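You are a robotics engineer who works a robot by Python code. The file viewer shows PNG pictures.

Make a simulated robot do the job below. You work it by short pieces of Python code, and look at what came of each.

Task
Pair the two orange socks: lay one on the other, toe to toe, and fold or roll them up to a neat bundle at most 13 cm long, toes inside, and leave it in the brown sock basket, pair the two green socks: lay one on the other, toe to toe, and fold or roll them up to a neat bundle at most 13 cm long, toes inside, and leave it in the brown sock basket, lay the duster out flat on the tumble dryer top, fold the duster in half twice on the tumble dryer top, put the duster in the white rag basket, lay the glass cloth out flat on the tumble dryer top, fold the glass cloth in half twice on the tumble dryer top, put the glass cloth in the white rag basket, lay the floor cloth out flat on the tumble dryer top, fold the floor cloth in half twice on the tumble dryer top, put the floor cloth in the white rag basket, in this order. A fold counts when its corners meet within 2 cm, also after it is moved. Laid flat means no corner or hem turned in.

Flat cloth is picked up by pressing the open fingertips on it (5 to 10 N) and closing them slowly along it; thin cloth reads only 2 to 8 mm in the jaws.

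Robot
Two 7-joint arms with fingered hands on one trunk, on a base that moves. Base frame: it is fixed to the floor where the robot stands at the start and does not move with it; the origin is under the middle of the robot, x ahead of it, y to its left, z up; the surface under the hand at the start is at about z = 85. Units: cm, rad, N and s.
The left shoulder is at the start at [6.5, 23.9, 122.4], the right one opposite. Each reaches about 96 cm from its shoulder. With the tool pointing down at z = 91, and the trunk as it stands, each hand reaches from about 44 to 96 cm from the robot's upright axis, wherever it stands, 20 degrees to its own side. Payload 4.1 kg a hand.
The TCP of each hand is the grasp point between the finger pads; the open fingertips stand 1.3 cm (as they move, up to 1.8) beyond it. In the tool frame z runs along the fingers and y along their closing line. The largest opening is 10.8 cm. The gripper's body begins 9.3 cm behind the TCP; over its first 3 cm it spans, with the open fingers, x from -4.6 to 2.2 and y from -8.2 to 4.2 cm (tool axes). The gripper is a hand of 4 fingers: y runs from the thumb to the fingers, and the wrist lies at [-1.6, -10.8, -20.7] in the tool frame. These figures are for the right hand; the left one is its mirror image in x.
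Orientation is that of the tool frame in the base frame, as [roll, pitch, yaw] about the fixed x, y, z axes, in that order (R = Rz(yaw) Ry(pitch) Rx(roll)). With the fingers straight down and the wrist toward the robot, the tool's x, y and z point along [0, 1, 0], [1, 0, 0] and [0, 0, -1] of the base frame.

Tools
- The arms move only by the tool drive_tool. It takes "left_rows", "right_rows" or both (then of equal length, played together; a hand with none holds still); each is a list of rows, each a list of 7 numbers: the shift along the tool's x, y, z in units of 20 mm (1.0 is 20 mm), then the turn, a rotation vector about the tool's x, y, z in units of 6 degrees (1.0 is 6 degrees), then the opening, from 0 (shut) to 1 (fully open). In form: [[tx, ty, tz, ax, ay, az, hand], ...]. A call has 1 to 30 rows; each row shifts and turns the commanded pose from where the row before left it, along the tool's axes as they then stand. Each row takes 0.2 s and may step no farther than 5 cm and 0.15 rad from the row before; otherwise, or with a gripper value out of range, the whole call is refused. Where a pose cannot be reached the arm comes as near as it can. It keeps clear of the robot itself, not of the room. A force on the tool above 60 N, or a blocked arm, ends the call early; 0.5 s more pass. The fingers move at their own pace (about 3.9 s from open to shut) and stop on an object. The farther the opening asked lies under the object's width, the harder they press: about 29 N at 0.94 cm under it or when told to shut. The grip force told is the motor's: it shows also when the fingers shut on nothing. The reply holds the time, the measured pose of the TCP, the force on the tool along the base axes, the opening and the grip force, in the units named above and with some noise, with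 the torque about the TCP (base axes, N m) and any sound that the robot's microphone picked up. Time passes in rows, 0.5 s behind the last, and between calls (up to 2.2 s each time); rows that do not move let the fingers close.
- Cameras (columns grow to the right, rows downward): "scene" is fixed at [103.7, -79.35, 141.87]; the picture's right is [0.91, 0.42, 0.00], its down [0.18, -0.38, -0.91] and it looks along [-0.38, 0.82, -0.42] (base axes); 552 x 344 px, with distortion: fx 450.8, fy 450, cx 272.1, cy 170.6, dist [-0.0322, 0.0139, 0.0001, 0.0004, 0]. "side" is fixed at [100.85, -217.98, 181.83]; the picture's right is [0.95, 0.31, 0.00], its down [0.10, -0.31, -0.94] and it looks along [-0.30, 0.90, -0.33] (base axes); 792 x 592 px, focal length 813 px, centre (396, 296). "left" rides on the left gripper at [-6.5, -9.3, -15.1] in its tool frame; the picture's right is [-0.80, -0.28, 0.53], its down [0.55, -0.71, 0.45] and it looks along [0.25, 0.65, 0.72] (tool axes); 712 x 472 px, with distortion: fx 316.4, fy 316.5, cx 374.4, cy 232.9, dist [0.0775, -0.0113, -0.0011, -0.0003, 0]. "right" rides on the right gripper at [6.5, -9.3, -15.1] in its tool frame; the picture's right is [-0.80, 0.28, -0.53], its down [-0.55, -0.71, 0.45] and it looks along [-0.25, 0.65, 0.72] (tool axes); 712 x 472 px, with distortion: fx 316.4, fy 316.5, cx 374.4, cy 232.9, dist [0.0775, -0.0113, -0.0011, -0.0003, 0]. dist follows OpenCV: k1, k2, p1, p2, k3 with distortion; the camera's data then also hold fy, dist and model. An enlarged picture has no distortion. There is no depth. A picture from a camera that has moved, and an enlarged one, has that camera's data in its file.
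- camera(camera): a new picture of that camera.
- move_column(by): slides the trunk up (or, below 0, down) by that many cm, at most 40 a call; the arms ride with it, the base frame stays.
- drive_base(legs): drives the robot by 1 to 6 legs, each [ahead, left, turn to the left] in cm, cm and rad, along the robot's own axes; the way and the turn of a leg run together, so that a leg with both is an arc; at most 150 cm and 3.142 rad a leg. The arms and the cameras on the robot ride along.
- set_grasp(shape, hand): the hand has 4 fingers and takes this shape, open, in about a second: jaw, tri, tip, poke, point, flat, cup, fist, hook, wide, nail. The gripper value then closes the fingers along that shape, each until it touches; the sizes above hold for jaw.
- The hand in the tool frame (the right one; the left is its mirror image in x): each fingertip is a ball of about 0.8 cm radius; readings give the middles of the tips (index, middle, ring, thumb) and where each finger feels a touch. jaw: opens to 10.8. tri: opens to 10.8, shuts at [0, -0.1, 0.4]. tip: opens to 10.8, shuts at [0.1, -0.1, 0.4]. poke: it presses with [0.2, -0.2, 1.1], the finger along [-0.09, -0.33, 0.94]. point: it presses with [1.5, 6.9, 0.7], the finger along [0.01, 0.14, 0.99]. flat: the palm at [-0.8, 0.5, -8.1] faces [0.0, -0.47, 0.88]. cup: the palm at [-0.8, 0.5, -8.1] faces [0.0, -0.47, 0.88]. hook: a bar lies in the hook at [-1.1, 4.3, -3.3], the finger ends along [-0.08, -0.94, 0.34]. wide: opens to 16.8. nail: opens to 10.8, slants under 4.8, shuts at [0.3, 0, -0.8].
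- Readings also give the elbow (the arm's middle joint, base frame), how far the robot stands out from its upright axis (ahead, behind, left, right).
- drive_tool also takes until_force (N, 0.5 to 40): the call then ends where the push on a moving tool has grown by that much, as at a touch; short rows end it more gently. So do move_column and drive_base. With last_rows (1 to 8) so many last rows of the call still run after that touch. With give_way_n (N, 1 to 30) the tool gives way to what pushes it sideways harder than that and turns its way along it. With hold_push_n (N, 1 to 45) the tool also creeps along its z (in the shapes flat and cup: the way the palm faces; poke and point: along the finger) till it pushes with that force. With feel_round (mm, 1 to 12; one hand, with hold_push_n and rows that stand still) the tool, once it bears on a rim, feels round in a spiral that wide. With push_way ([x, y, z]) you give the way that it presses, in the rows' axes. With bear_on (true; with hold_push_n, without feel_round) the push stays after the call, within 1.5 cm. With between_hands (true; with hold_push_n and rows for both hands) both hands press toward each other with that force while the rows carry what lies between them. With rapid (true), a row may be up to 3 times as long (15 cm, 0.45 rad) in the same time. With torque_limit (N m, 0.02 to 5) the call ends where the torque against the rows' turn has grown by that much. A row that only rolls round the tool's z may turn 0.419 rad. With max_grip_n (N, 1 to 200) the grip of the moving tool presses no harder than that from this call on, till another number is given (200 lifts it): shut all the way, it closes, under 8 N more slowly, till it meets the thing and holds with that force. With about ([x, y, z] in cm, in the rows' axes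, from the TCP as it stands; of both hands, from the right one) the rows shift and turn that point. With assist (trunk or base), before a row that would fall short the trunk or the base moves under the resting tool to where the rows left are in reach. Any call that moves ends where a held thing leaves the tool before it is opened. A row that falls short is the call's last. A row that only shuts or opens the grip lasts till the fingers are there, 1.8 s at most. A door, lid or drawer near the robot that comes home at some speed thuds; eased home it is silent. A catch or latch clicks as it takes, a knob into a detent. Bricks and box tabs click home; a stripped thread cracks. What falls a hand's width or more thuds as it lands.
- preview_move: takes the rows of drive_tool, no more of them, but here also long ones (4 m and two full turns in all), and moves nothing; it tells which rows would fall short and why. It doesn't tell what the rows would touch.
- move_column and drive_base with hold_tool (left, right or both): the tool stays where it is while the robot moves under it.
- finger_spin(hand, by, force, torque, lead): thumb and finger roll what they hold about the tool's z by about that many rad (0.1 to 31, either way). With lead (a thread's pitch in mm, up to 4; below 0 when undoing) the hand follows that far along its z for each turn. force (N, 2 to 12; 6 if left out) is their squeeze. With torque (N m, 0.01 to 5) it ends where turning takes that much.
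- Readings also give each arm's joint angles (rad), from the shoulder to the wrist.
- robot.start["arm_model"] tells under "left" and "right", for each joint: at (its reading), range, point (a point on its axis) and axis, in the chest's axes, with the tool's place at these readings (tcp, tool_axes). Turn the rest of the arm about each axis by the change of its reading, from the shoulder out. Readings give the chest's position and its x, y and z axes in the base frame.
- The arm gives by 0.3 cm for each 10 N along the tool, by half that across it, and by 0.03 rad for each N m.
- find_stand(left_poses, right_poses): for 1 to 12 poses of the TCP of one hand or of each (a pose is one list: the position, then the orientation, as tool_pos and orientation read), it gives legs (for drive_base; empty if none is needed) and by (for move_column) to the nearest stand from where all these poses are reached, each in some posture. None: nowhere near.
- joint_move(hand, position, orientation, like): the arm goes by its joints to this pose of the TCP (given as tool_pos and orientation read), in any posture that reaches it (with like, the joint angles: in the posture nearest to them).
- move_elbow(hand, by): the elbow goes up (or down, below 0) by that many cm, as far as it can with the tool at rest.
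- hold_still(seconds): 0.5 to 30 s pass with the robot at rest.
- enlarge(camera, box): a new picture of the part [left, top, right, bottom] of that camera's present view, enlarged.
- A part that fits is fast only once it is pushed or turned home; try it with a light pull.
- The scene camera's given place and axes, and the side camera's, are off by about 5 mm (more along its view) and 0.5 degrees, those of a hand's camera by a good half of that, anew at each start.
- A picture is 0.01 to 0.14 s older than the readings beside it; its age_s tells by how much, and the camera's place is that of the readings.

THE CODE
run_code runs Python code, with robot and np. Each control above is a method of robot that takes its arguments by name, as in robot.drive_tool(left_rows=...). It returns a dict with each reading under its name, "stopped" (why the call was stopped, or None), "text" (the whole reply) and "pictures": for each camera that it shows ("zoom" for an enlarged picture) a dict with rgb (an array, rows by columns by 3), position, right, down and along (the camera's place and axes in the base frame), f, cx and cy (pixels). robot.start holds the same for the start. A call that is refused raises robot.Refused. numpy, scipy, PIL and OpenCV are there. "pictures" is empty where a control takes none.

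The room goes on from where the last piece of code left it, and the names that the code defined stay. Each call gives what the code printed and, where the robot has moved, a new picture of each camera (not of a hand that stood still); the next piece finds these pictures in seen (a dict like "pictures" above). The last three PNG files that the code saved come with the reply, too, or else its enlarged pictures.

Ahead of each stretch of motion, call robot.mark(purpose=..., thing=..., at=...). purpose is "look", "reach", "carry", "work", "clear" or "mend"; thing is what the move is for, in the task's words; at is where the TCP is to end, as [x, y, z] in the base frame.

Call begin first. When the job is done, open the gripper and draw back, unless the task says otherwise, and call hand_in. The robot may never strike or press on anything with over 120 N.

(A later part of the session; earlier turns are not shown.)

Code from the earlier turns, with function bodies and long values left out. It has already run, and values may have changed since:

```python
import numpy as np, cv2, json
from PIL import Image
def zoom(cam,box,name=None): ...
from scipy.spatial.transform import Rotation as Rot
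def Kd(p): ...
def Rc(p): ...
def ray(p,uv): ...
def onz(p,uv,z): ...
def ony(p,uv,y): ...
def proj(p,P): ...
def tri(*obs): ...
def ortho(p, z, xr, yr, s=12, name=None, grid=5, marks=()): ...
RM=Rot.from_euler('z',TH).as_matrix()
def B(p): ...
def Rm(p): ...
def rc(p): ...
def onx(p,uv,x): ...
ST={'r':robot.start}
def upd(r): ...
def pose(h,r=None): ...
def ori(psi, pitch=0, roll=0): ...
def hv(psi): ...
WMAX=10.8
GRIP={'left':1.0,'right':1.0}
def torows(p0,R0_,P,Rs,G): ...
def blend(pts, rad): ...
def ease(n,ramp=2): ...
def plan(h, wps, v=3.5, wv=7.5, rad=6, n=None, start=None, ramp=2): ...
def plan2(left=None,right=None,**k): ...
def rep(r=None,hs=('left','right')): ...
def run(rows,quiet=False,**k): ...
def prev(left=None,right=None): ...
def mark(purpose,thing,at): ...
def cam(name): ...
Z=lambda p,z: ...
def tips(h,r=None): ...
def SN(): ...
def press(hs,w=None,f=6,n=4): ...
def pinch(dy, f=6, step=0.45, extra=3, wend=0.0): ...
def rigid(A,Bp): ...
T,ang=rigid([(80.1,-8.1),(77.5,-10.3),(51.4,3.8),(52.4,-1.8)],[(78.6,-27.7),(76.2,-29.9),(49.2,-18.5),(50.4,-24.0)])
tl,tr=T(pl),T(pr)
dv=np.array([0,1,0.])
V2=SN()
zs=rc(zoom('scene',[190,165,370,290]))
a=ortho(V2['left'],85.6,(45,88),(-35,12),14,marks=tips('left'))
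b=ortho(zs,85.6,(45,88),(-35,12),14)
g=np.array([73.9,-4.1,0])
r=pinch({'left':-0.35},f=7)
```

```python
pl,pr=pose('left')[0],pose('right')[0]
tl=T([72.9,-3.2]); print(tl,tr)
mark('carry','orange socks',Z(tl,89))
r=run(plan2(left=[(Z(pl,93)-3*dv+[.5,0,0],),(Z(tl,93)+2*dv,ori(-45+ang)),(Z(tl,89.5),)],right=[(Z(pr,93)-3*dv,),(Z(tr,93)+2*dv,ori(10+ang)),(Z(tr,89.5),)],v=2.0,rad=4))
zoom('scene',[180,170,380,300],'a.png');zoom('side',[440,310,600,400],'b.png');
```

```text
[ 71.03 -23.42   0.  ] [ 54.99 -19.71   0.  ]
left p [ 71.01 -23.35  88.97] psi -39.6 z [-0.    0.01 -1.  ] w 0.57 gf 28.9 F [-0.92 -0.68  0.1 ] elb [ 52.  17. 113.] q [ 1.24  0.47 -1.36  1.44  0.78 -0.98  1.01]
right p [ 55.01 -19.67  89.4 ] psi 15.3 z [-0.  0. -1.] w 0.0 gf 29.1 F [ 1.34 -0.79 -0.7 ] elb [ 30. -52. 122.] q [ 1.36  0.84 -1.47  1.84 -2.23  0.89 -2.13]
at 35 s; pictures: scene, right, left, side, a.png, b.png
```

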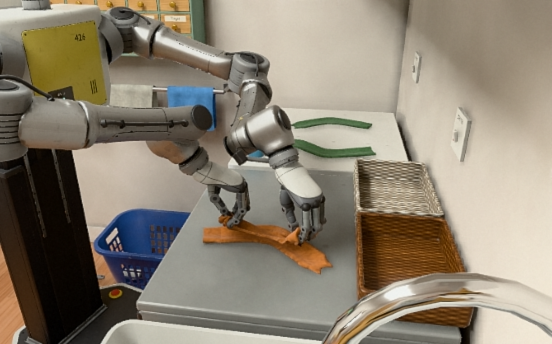

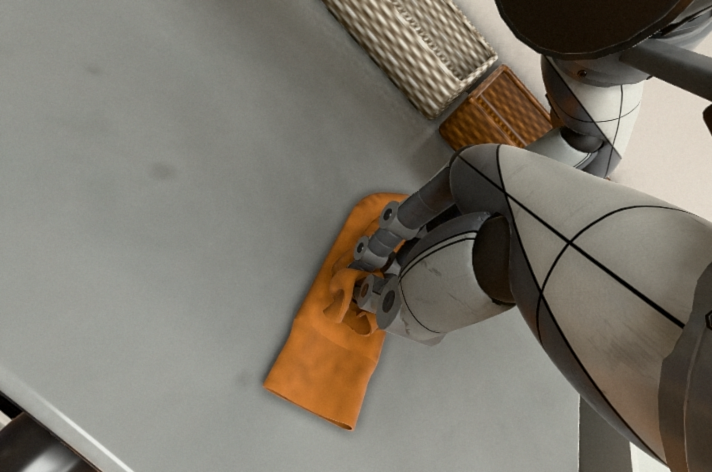

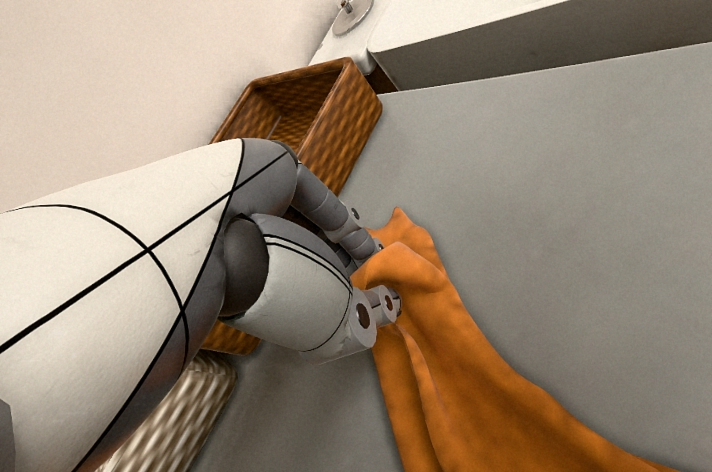

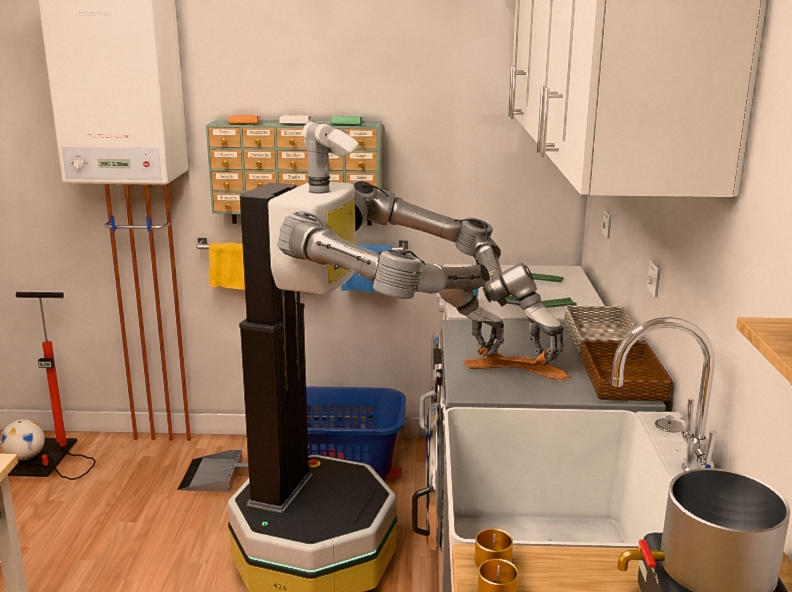

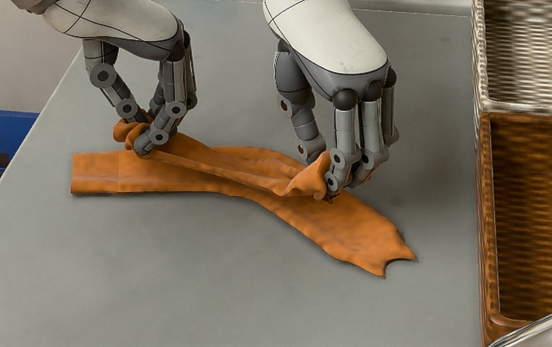

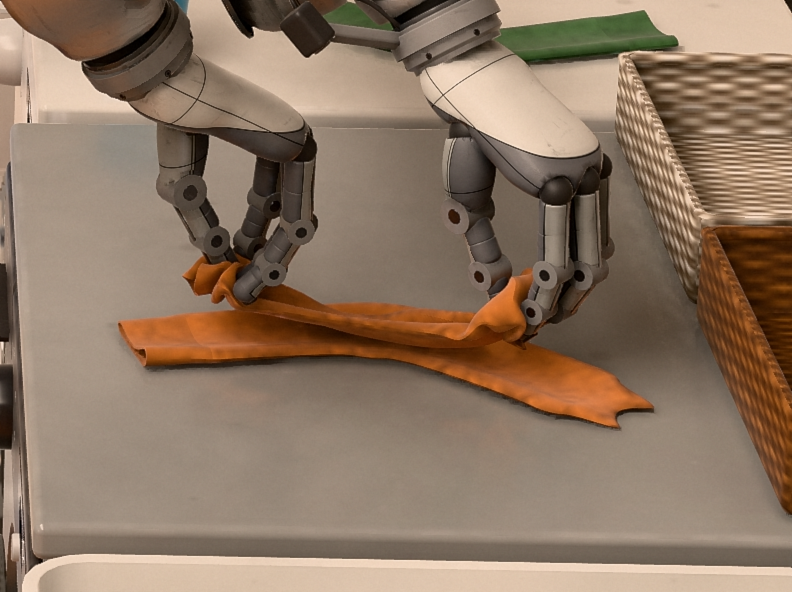

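```python
mark('carry','orange socks',Z(tl,86.6))
r=run(plan2(left=[(Z(tl,86.7),)],right=[(Z(tr,86.7),)],v=1.2))
def spread(spec,f=None,step=0.5,extra=1,dz=0):
    # spec: {hand:(end width, share)}; share +0.5: tool moves toward fingers (thumb stays), -0.5: fingers stay
    n=max(int(np.ceil((w-GRIP[h]*WMAX)/step)) for h,(w,s) in spec.items())
    rows={}
    for h,(w,s) in spec.items():
        w0=max(GRIP[h]*WMAX,0.6); d=(w-w0)/n
        rows[h+'_rows']=[[0,s*d/2,-dz/n/2,0,0,0,(w0+d*(i+1))/WMAX] for i in range(n)]+[[0,0,0,0,0,0,w/WMAX]]*extra
    return run(rows,**({'hold_push_n':f} if f else {}))
mark('work','orange socks',Z(tl,86.6))
r=spread({'left':(7.0,0.5),'right':(5.0,-0.5)},f=3)
zoom('scene',[180,170,380,300],'a.png');zoom('side',[440,310,600,400],'b.png');
```

```text
left p [ 71.04 -23.43  86.71] psi -39.6 z [-0.    0.01 -1.  ] w 0.57 gf 28.7 F [-0.72 -0.73  1.3 ] elb [ 51.  17. 112.] q [ 1.21  0.45 -1.37  1.4   0.75 -0.95  1.  ]
right p [ 54.98 -19.76  86.74] psi 15.3 z [-0.  0. -1.] w 0.0 gf 29.5 F [ 1.53 -1.57  0.6 ] elb [ 30. -51. 120.] q [ 1.31  0.81 -1.49  1.82 -2.28  0.87 -2.12]
left p [ 73.54 -25.5   86.62] psi -39.6 z [-0.    0.01 -1.  ] w 7.15 gf 0.1 F [-0.92 -2.55  0.5 ] elb [ 51.  13. 112.] q [ 1.24  0.37 -1.36  1.23  0.82 -0.9   0.92]
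right p [ 52.82 -20.39  86.75] psi 15.3 z [-0.  0. -1.] w 4.84 gf 0.2 F [ 2.09  1.18 -0.9 ] elb [ 29. -52. 120.] q [ 1.3   0.85 -1.48  1.9  -2.31  0.89 -2.08]
at 40 s; pictures: scene, right, left, side, a.png, b.png
```

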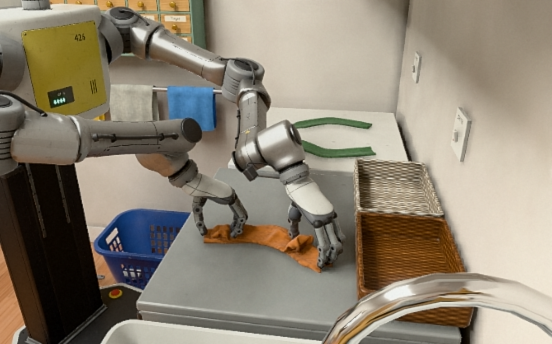

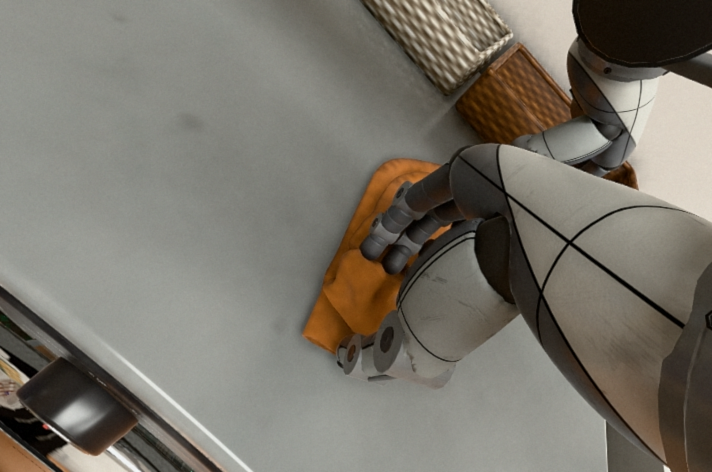

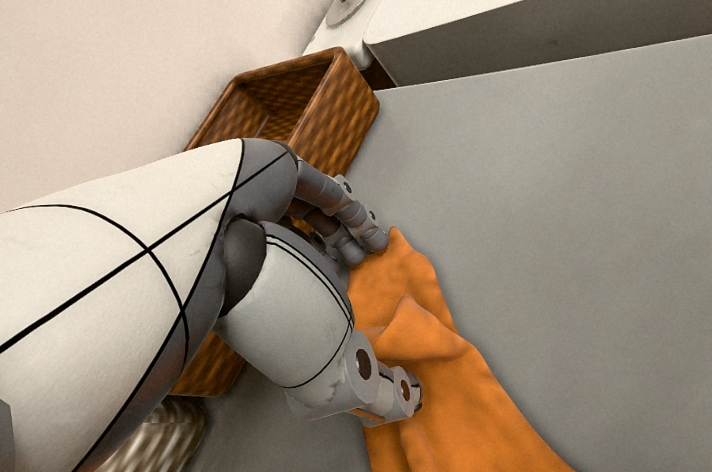

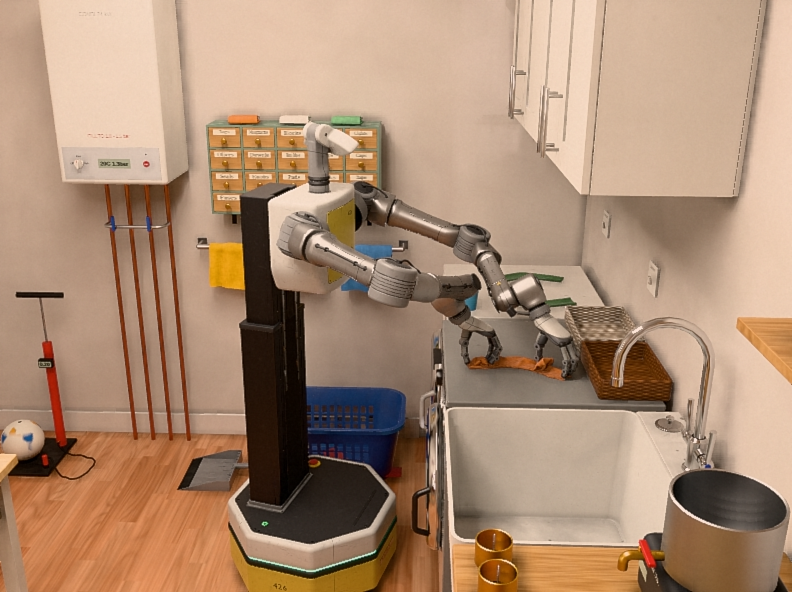

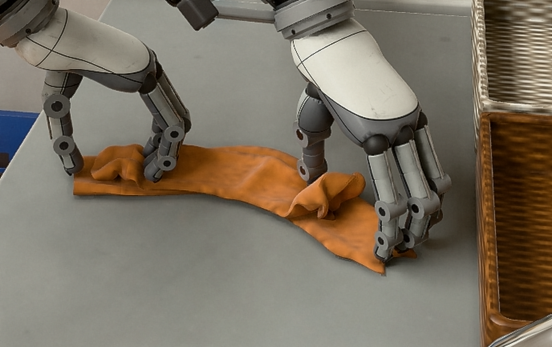

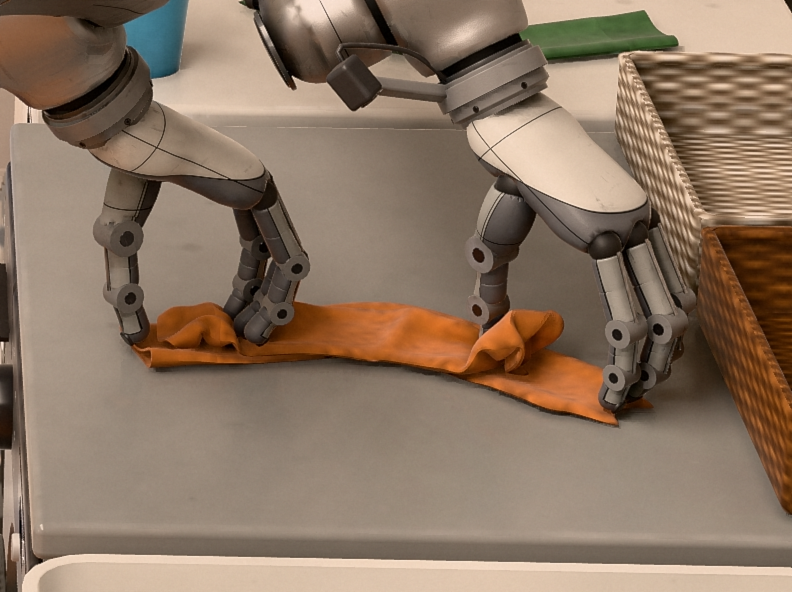

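```python
zoom('scene',[270,215,345,280],'a.png');zoom('side',[510,335,590,390],'b.png');zoom('left',[320,210,520,400],'c.png');
```

```text
at 40 s; pictures: a.png, b.png, c.png
```

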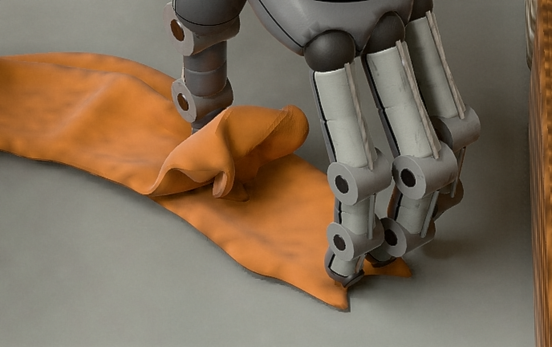

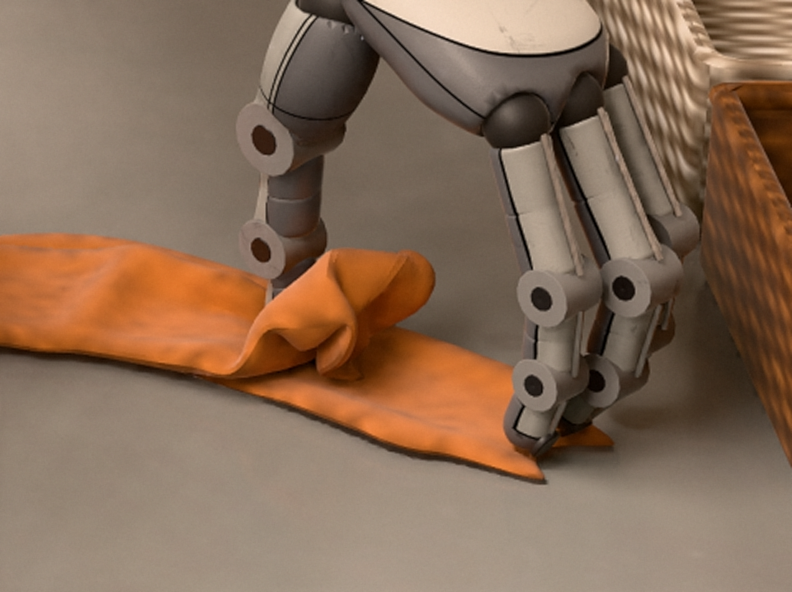

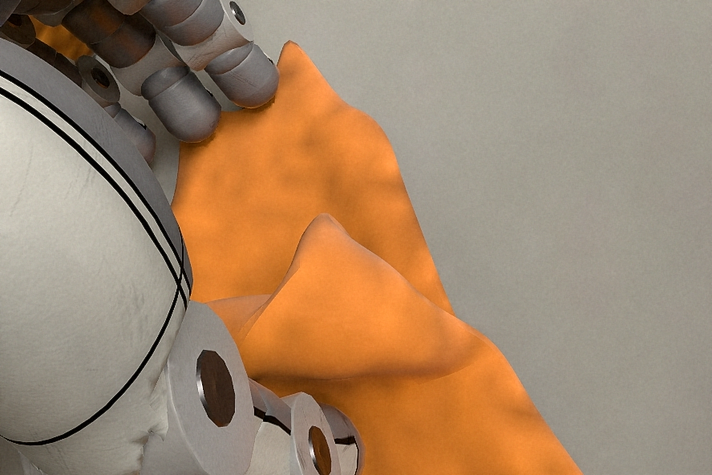

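```python
zoom('scene',[190,205,265,255],'a.png');zoom('side',[450,335,520,380],'b.png');zoom('right',[280,200,460,380],'c.png');
```

```text
at 40 s; pictures: a.png, b.png, c.png
```

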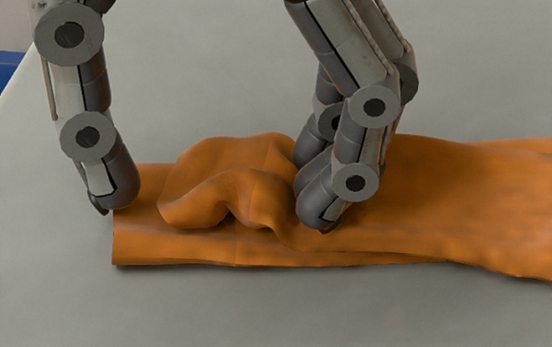

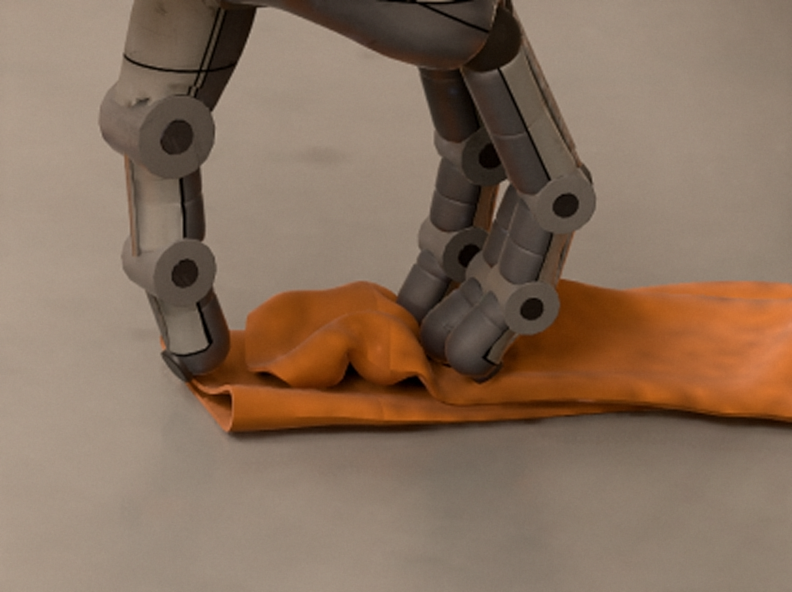

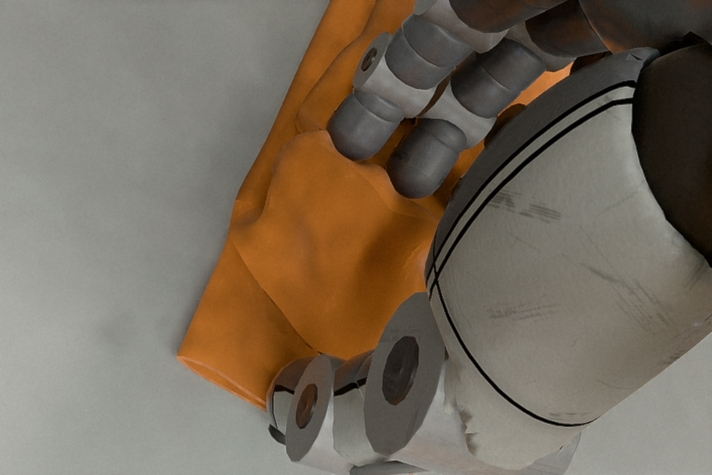

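```python
mark('work','orange socks',[71,-23.4,86.3]) if False else mark('work','orange socks',Z(tl,86.3))
r=press(['left'],f=7,n=4)
r=pinch({'left':-0.45},f=7)
print(r['left_fingertips'])
zoom('scene',[255,205,345,280],'a.png');zoom('side',[500,330,590,390],'b.png');zoom('left',[300,200,520,400],'c.png');
```

```text
left p [ 73.52 -25.53  86.4 ] psi -39.7 z [-0.    0.01 -1.  ] w 7.04 gf 0.1 F [-1.81  1.34  5.7 ] elb [ 51.  13. 112.] q [ 1.24  0.36 -1.37  1.22  0.82 -0.9   0.91]
left p [ 71.06 -23.42  86.58] psi -39.6 z [-0.    0.01 -1.  ] w 0.0 gf 29.5 F [-2.63  0.63  7.2 ] elb [ 51.  17. 112.] q [ 1.2   0.44 -1.35  1.4   0.75 -0.96  0.99]
[[-0.95, 0.54, 0.67], [0.91, 0.61, 0.5], [2.71, 0.13, 0.03], [-0.11, -1.1, 0.27]]
at 46 s; pictures: scene, left, side, a.png, b.png, c.png
```

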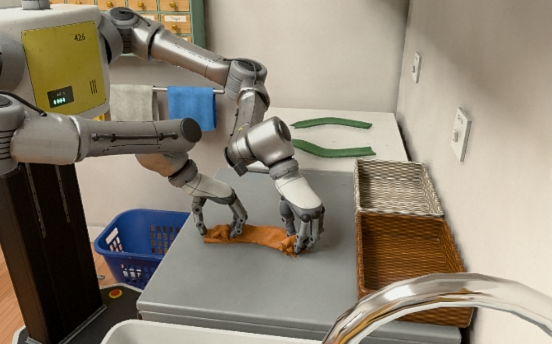

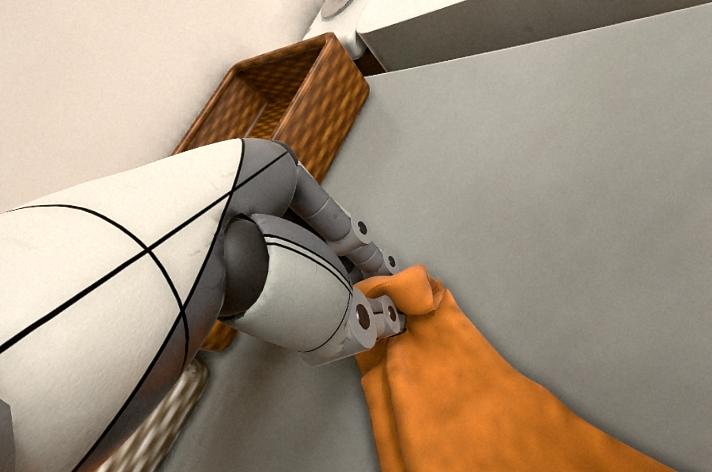

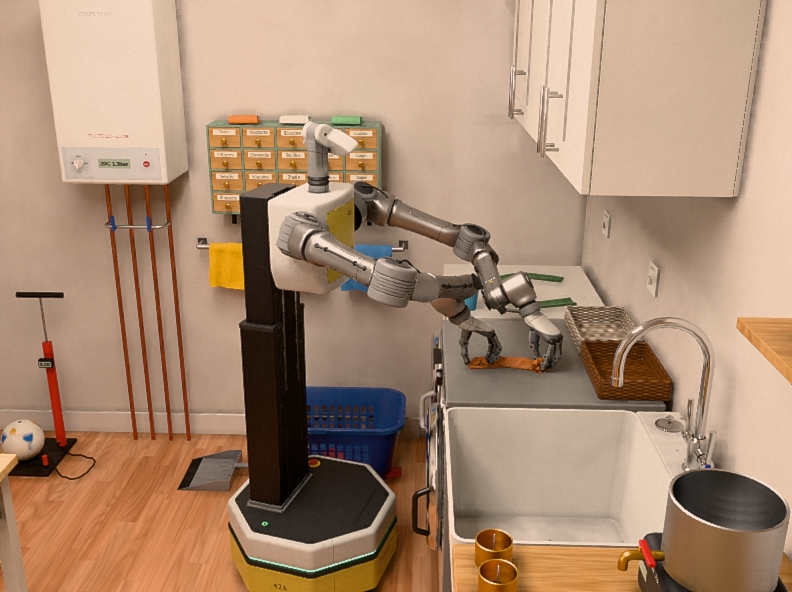

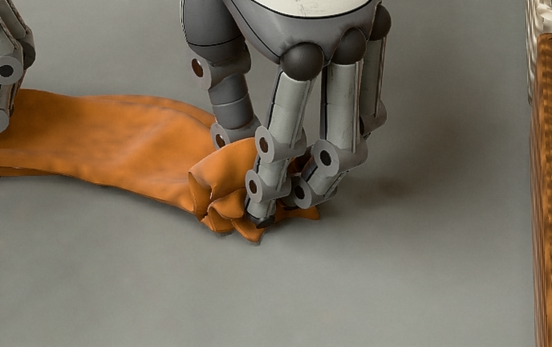

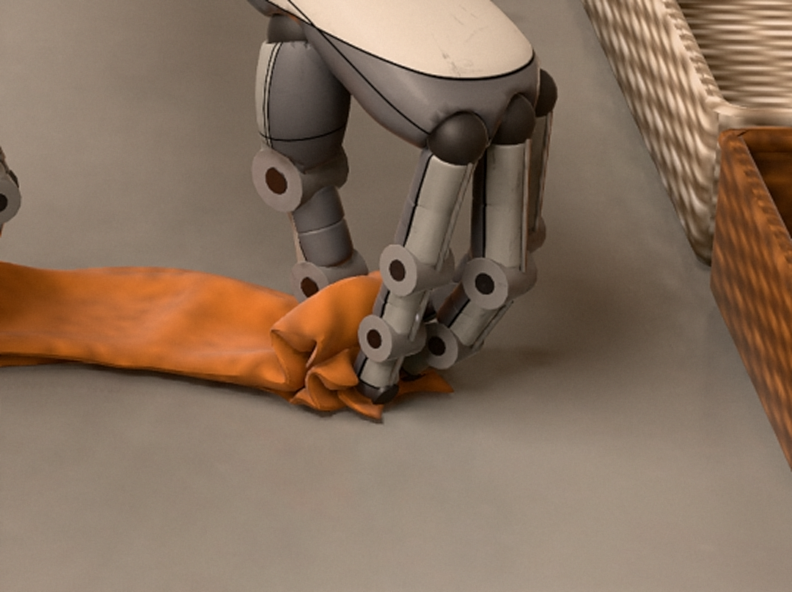

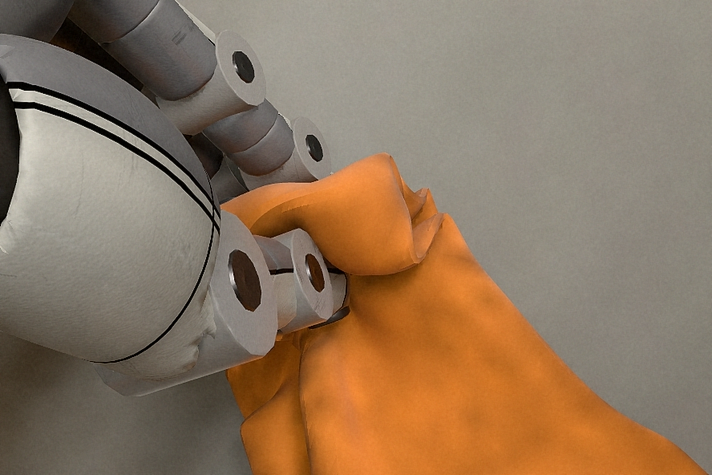

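```python
pl,pr=pose('left')[0],pose('right')[0]
mark('work','orange socks',[65.3,-19,88])
r=run(plan2(left=[(Z(pl,91.5)-1.5*hv(-40),)],right=[(Z(pr,91),),(Z(pr,95)+[-4,-5,0],)],v=2.0,rad=3))
print(r['left_fingertips'])
zoom('scene',[235,195,345,280],'a.png');zoom('side',[480,325,590,390],'b.png');zoom('left',[300,200,520,400],'c.png');
```

```text
left p [ 69.84 -22.51  91.17] psi -39.6 z [-0.    0.01 -1.  ] w 0.0 gf 28.8 F [-0.91 -2.13  0.9 ] elb [ 52.  18. 114.] q [ 1.23  0.51 -1.31  1.53  0.78 -1.05  1.01]
right p [ 48.79 -25.31  94.93] psi 15.3 z [-0.  0. -1.] w 4.87 gf 0.1 F [ 1.65 -0.05 -2.4 ] elb [ 23. -57. 127.] q [ 1.39  1.09 -1.45  2.08 -2.14  0.9  -2.16]
[[-0.98, 0.73, 0.63], [1.1, 0.58, 0.53], [2.85, -0.04, 0.02], [-0.09, -0.96, 0.46]]
at 48 s; pictures: scene, right, left, side, a.png, b.png, c.png
```

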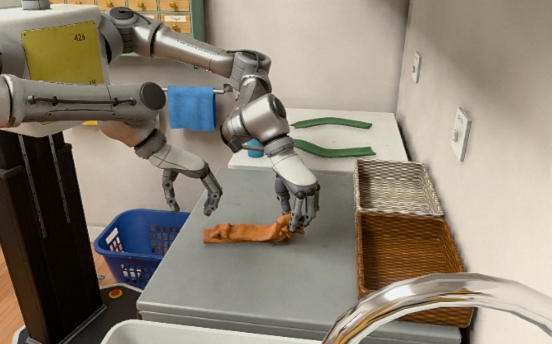

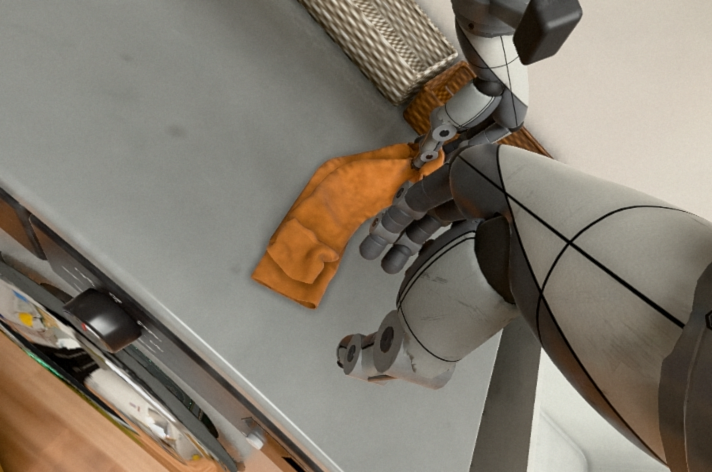

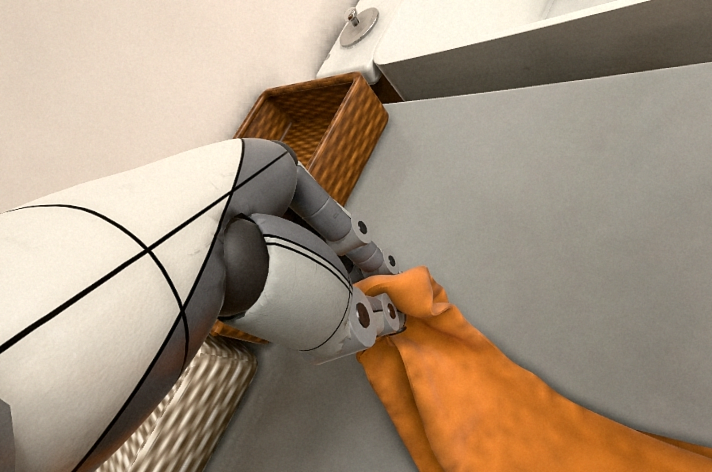

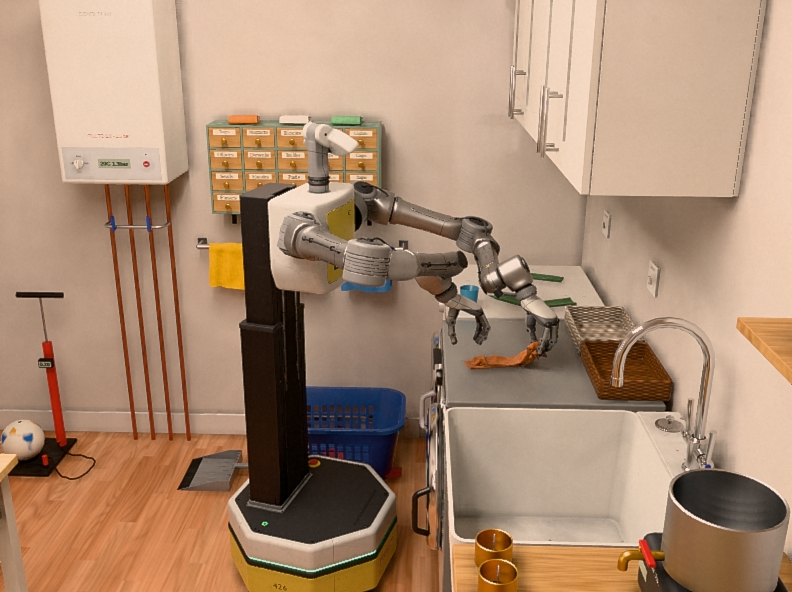

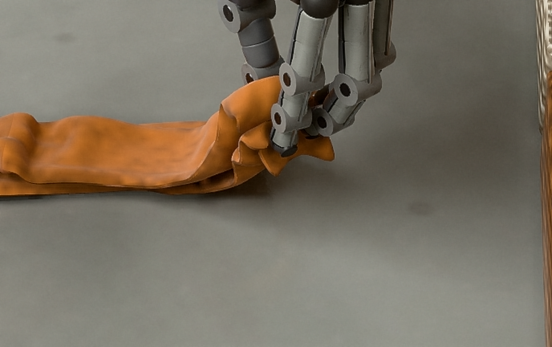

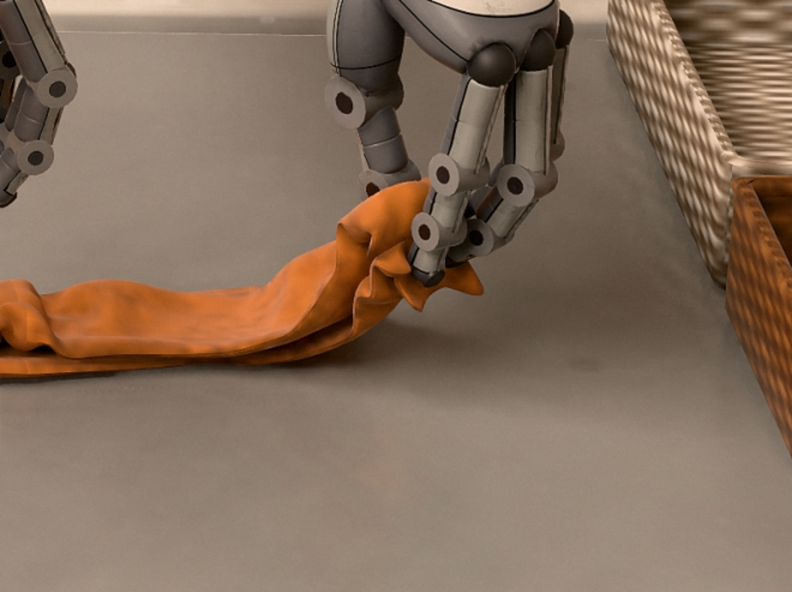

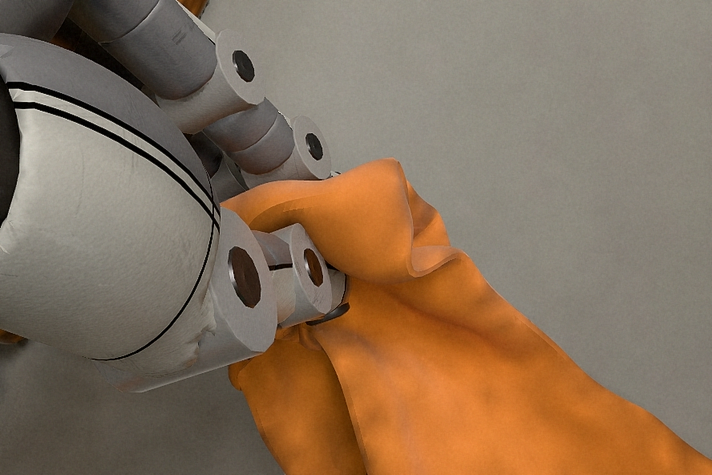

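```python
pl,pr=pose('left')[0],pose('right')[0]
L=[([67.0,-20.6,92.6],ori(-37,25)),([63.6,-18.9,91.2],ori(-32,40)),([63.4,-18.8,88.2],ori(-32,42))]
Rr=[([47.5,-30,96],)]
r=prev(left=L,right=Rr)
if 'every row' in r['text']:
    mark('work','orange socks',L[-1][0])
    r=run(plan2(left=L,right=Rr,v=1.5,wv=6,rad=2))
    zoom('scene',[215,190,335,275],'a.png');zoom('side',[460,320,570,390],'b.png');zoom('right',[200,80,480,330],'c.png');
```

```text
9 rows: every row is in reach
left fingertips at the last pose, as now bent (base frame): [[66.7, -2.3, 88.2], [67.2, -0.2, 88.2], [66.9, 1.6, 88.2], [65.7, -1.0, 87.3]]
right fingertips at the last pose, as now bent (base frame): [[56.1, -13.7, 95.6], [57.2, -15.3, 95.6], [58.0, -16.8, 96.0], [51.2, -18.1, 95.7]]
left p [ 63.39 -18.73  88.19] psi -31.9 z [ 0.56 -0.35 -0.75] w 0.0 gf 28.3 F [-1.6  -1.63  2.2 ] elb [42. 28. 97.] q [ 0.69  0.54 -1.27  1.74 -0.62 -1.    1.63]
right p [ 47.48 -30.    96.04] psi 15.3 z [-0.  0. -1.] w 4.87 gf 0.0 F [ 1.26 -1.08 -1.8 ] elb [ 19. -60. 128.] q [ 1.38  1.23 -1.47  2.09 -2.05  0.81 -2.3 ]
at 51 s; pictures: scene, right, left, side, a.png, b.png, c.png
```

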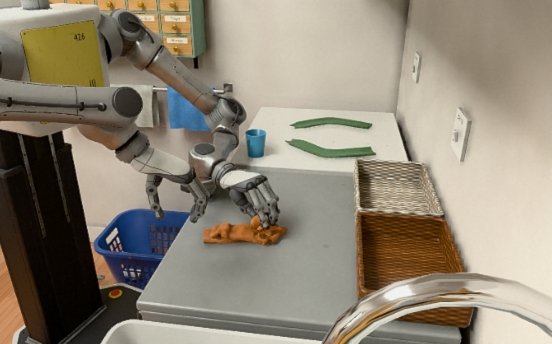

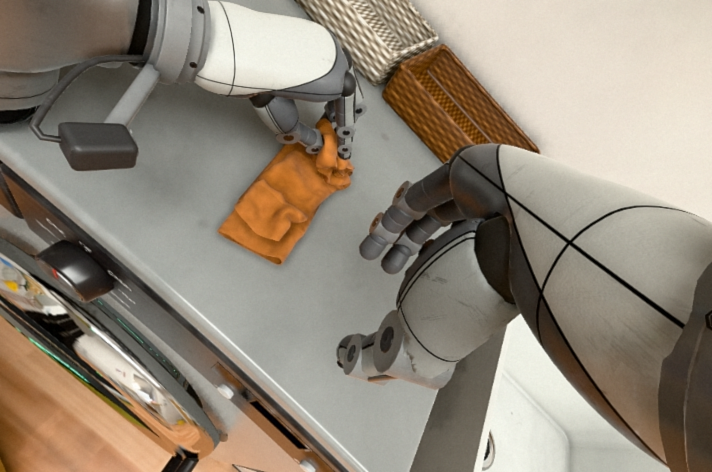

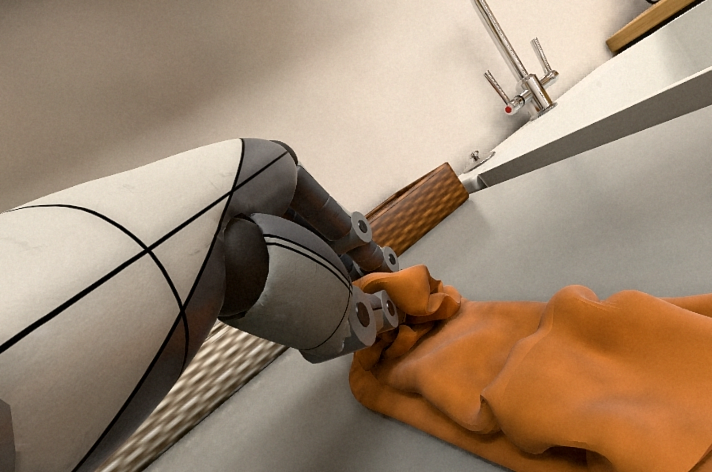

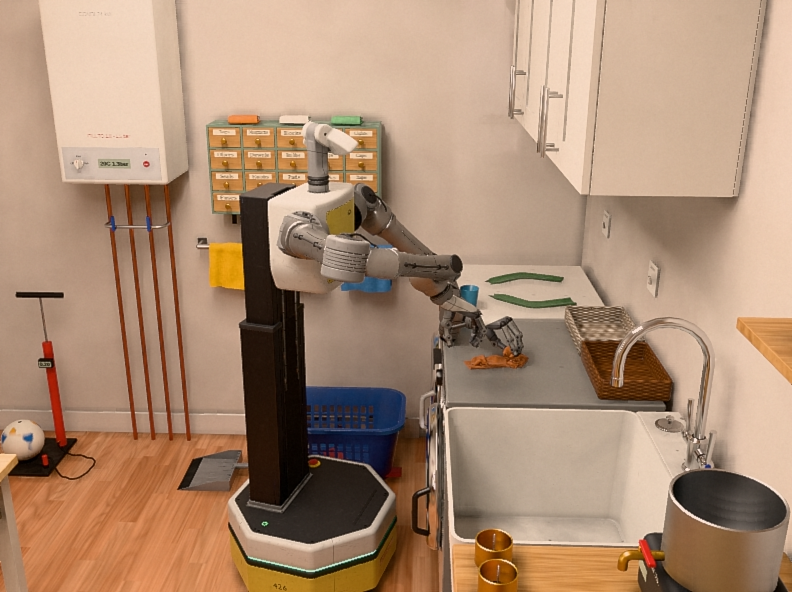

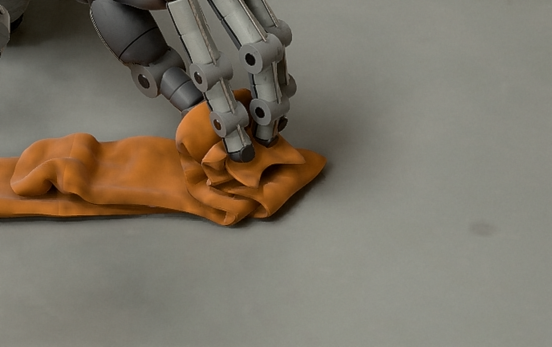

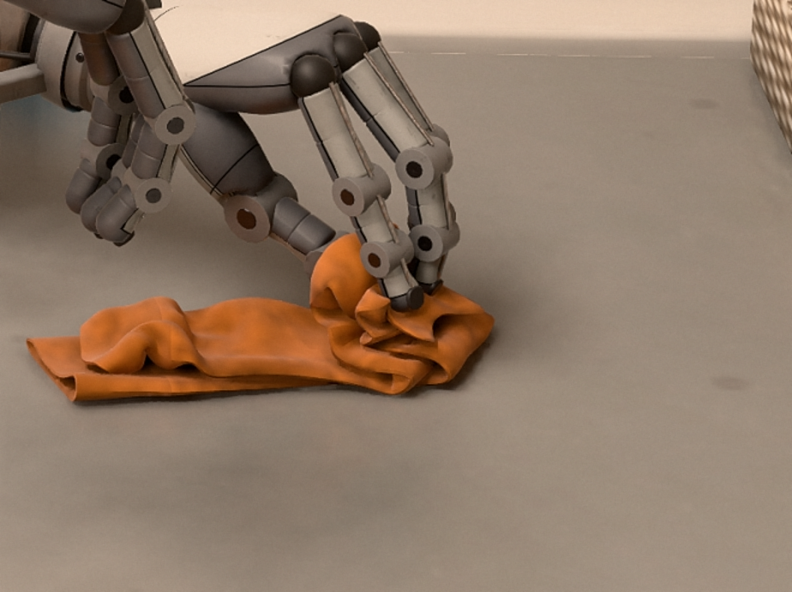

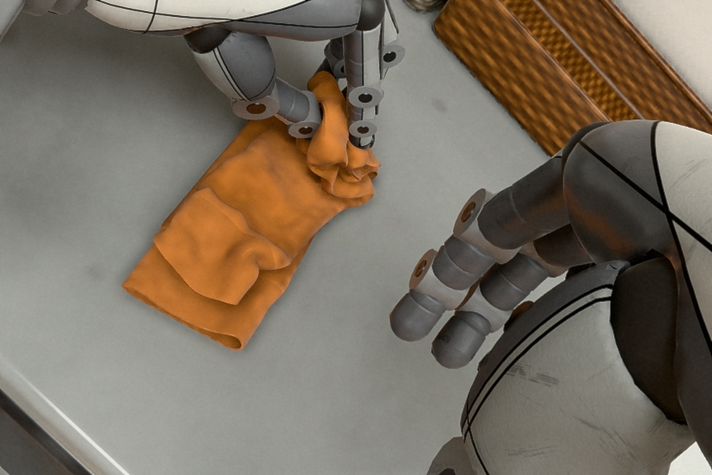

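```python
AM=robot.start['arm_model']
def chest(r=None):
    r=r or ST['r']; return Rm(r['chest position']), RM.T@np.array(r['chest axes'],float).T
def fk(h,q,ch=None):
    m=AM[h]; c,C=ch or chest()
    R=np.eye(3);t=np.zeros(3);pts=[];axs=[]
    for i in range(7):
        p=np.array(m['point'][i]);a=np.array(m['axis'][i]);a=a/np.linalg.norm(a)
        pts.append(R@p+t);axs.append(R@a)
        Q=Rot.from_rotvec(a*(q[i]-m['at'][i])).as_matrix()
        t=R@(p-Q@p)+t;R=R@Q
    tcp=R@np.array(m['tcp'])+t; TA=R@np.array(m['tool_axes']).T
    return np.array(pts)@C.T+c, np.array(axs)@C.T, C@tcp+c, C@TA
def J(h,q,ch=None):
    P,A,t,R=fk(h,q,ch); return np.vstack([np.cross(A,t-P).T,A.T*30]),P,t,R
def ikstep(h,q,p,Q,ch=None,it=8):
    q=np.array(q,float); lim=np.array(AM[h]['range'])
    for _ in range(it):
        Jm,P,t,R=J(h,q,ch); e=np.r_[p-t,30*Rot.from_matrix(Q@R.T).as_rotvec()]
        q=np.clip(q+Jm.T@np.linalg.solve(Jm@Jm.T+1.0*np.eye(6),e),lim[:,0],lim[:,1])
    return q,np.linalg.norm(e)
CUP=np.array([52.0,26.5])
def cupclear(P,t):
    pts=np.vstack([np.linspace(P[1],P[3],20),np.linspace(P[3],P[5],20),np.linspace(P[5],P[6],4)])
    dr=np.maximum(np.linalg.norm(pts[:,:2]-CUP,axis=1)-3.8,0);dz=np.maximum(pts[:,2]-93.5,0)
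    return np.hypot(dr,dz).min()
q=np.array(ST['r']['left_joint angles']);P,A,t,R=fk('left',q);print(P,t,pose('left')[0],cupclear(P,t))
for i in range(10):
    Jm,P,t,R=J('left',q); n=np.linalg.svd(Jm)[2][-1]
    if fk('left',q+0.01*n)[0][3,2]<P[3,2]: n=-n
    q,_=ikstep('left',q+0.12*n,*pose('left')); P,A,t,R=fk('left',q); print(P[3],round(cupclear(P,t),1),q)
a=zoom('scene',[215,100,305,175]);b=zoom('side',[430,265,510,325])
Image.fromarray(a['rgb']).save('a.png');Image.fromarray(b['rgb']).save('b.png')
```

```text
[[ 11.17  13.72 122.47]
 [ 14.45  20.3  122.96]
 [ 22.68  23.34 115.55]
 [ 42.27  27.44  97.44]
 [ 44.54  17.33  93.67]
 [ 45.38  -5.85  96.6 ]
 [ 49.96  -8.71  95.54]] [ 63.07 -18.81  88.39] [ 63.39 -18.73  88.19] 6.990411951437541
[43.71 27.51 99.12] 7.0 [ 0.75  0.56 -1.34  1.73 -0.61 -1.02  1.7 ]
[ 45.05  27.39 100.8 ] 7.7 [ 0.8   0.58 -1.41  1.73 -0.6  -1.05  1.77]
[ 46.3   27.13 102.52] 8.8 [ 0.86  0.6  -1.48  1.74 -0.58 -1.08  1.83]
[ 47.46  26.73 104.26] 10.0 [ 0.92  0.61 -1.56  1.74 -0.57 -1.11  1.9 ]
[ 48.52  26.2  106.01] 11.4 [ 0.98  0.62 -1.63  1.74 -0.55 -1.14  1.96]
[ 49.48  25.53 107.77] 12.7 [ 1.04  0.63 -1.71  1.75 -0.53 -1.17  2.03]
[ 50.35  24.73 109.52] 14.1 [ 1.1   0.62 -1.78  1.75 -0.51 -1.2   2.09]
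[ 51.1   23.81 111.26] 15.5 [ 1.15  0.62 -1.86  1.75 -0.49 -1.23  2.15]
[ 51.75  22.76 112.99] 16.9 [ 1.21  0.61 -1.93  1.76 -0.46 -1.25  2.22]
[ 52.28  21.6  114.69] 18.3 [ 1.27  0.6  -2.    1.76 -0.44 -1.28  2.28]
at 51 s; pictures: a.png, b.png
```

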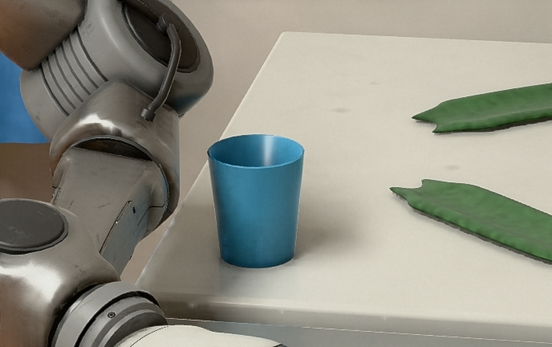

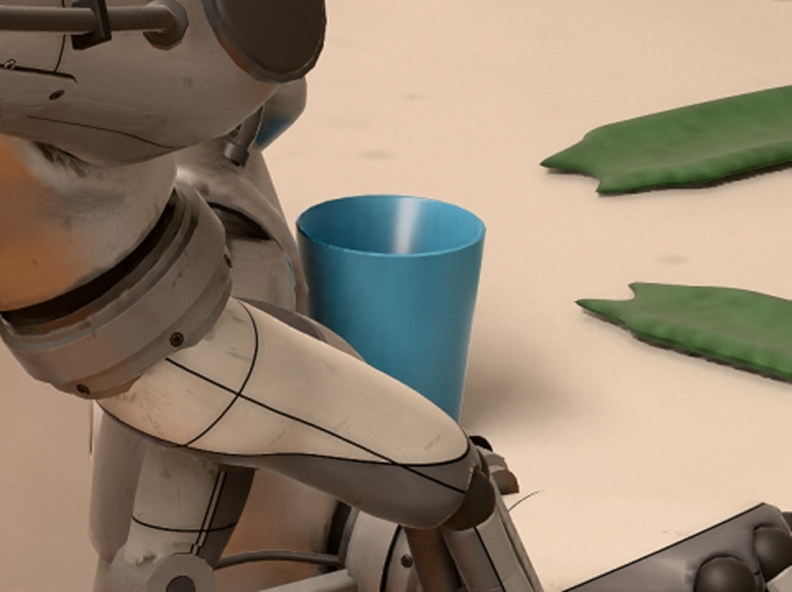

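```python
def sim(h,rows,q=None,start=None,ch=None):
    q=np.array(ST['r'][h+'_joint angles'] if q is None else q,float)
    _,_,p,R=fk(h,q,ch); out=[]
    for row in rows:
        p=p+R@np.array(row[:3])*2; R=R@Rot.from_rotvec(np.radians(np.array(row[3:6])*6)).as_matrix()
        q,e=ikstep(h,q,p,R,ch); P,A,t,_=fk(h,q,ch); out.append((q,P,t,e))
    return out
GRIPsave=dict(GRIP)
rows=plan('left',L,start=(np.array([69.84,-22.51,91.17]),ori(-39.6)),v=1.5,wv=6,rad=2)[0]
o=sim('left',rows,q=[1.23,0.51,-1.31,1.53,0.78,-1.05,1.01]); print(o[-1][0],o[-1][1][3],[round(cupclear(x[1],x[2]),1) for x in o])
mark('mend','orange socks',pose('left')[0]+[0,0,5])
r=upd(robot.move_column(by=5)); rep()
r=upd(robot.move_elbow(hand='left',by=13)); rep()
```

```text
[ 0.7   0.54 -1.27  1.74 -0.62 -1.    1.62] [42.44 27.42 97.62] [np.float64(20.3), np.float64(19.1), np.float64(17.3), np.float64(15.3), np.float64(13.2), np.float64(10.8), np.float64(8.6), np.float64(7.2), np.float64(7.0), np.float64(6.9), np.float64(7.0)]
left p [ 63.38 -18.73  93.07] psi -31.9 z [ 0.56 -0.35 -0.75] w 0.0 gf 29.2 F [ 0.15 -1.7   0.8 ] elb [ 42.  28. 102.] q [ 0.69  0.54 -1.27  1.74 -0.62 -1.    1.63]
right p [ 47.48 -30.02 100.95] psi 15.3 z [-0.  0. -1.] w 4.87 gf 0.1 F [ 0.93 -0.78 -2.8 ] elb [ 19. -60. 134.] q [ 1.39  1.23 -1.48  2.09 -2.05  0.8  -2.29]
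left p [ 63.36 -18.76  93.12] psi -31.8 z [ 0.56 -0.35 -0.75] w 0.0 gf 28.7 F [ 0.16 -1.29  1.3 ] elb [ 51.  25. 115.] q [ 1.12  0.62 -1.81  1.76 -0.5  -1.23  2.11]
right p [ 47.43 -30.   101.  ] psi 15.3 z [-0.  0. -1.] w 4.87 gf 0.1 F [ 3.07 -0.54 -2.5 ] elb [ 19. -60. 134.] q [ 1.39  1.23 -1.48  2.09 -2.05  0.8  -2.29]
at 53 s; pictures: scene, right, left, side
```

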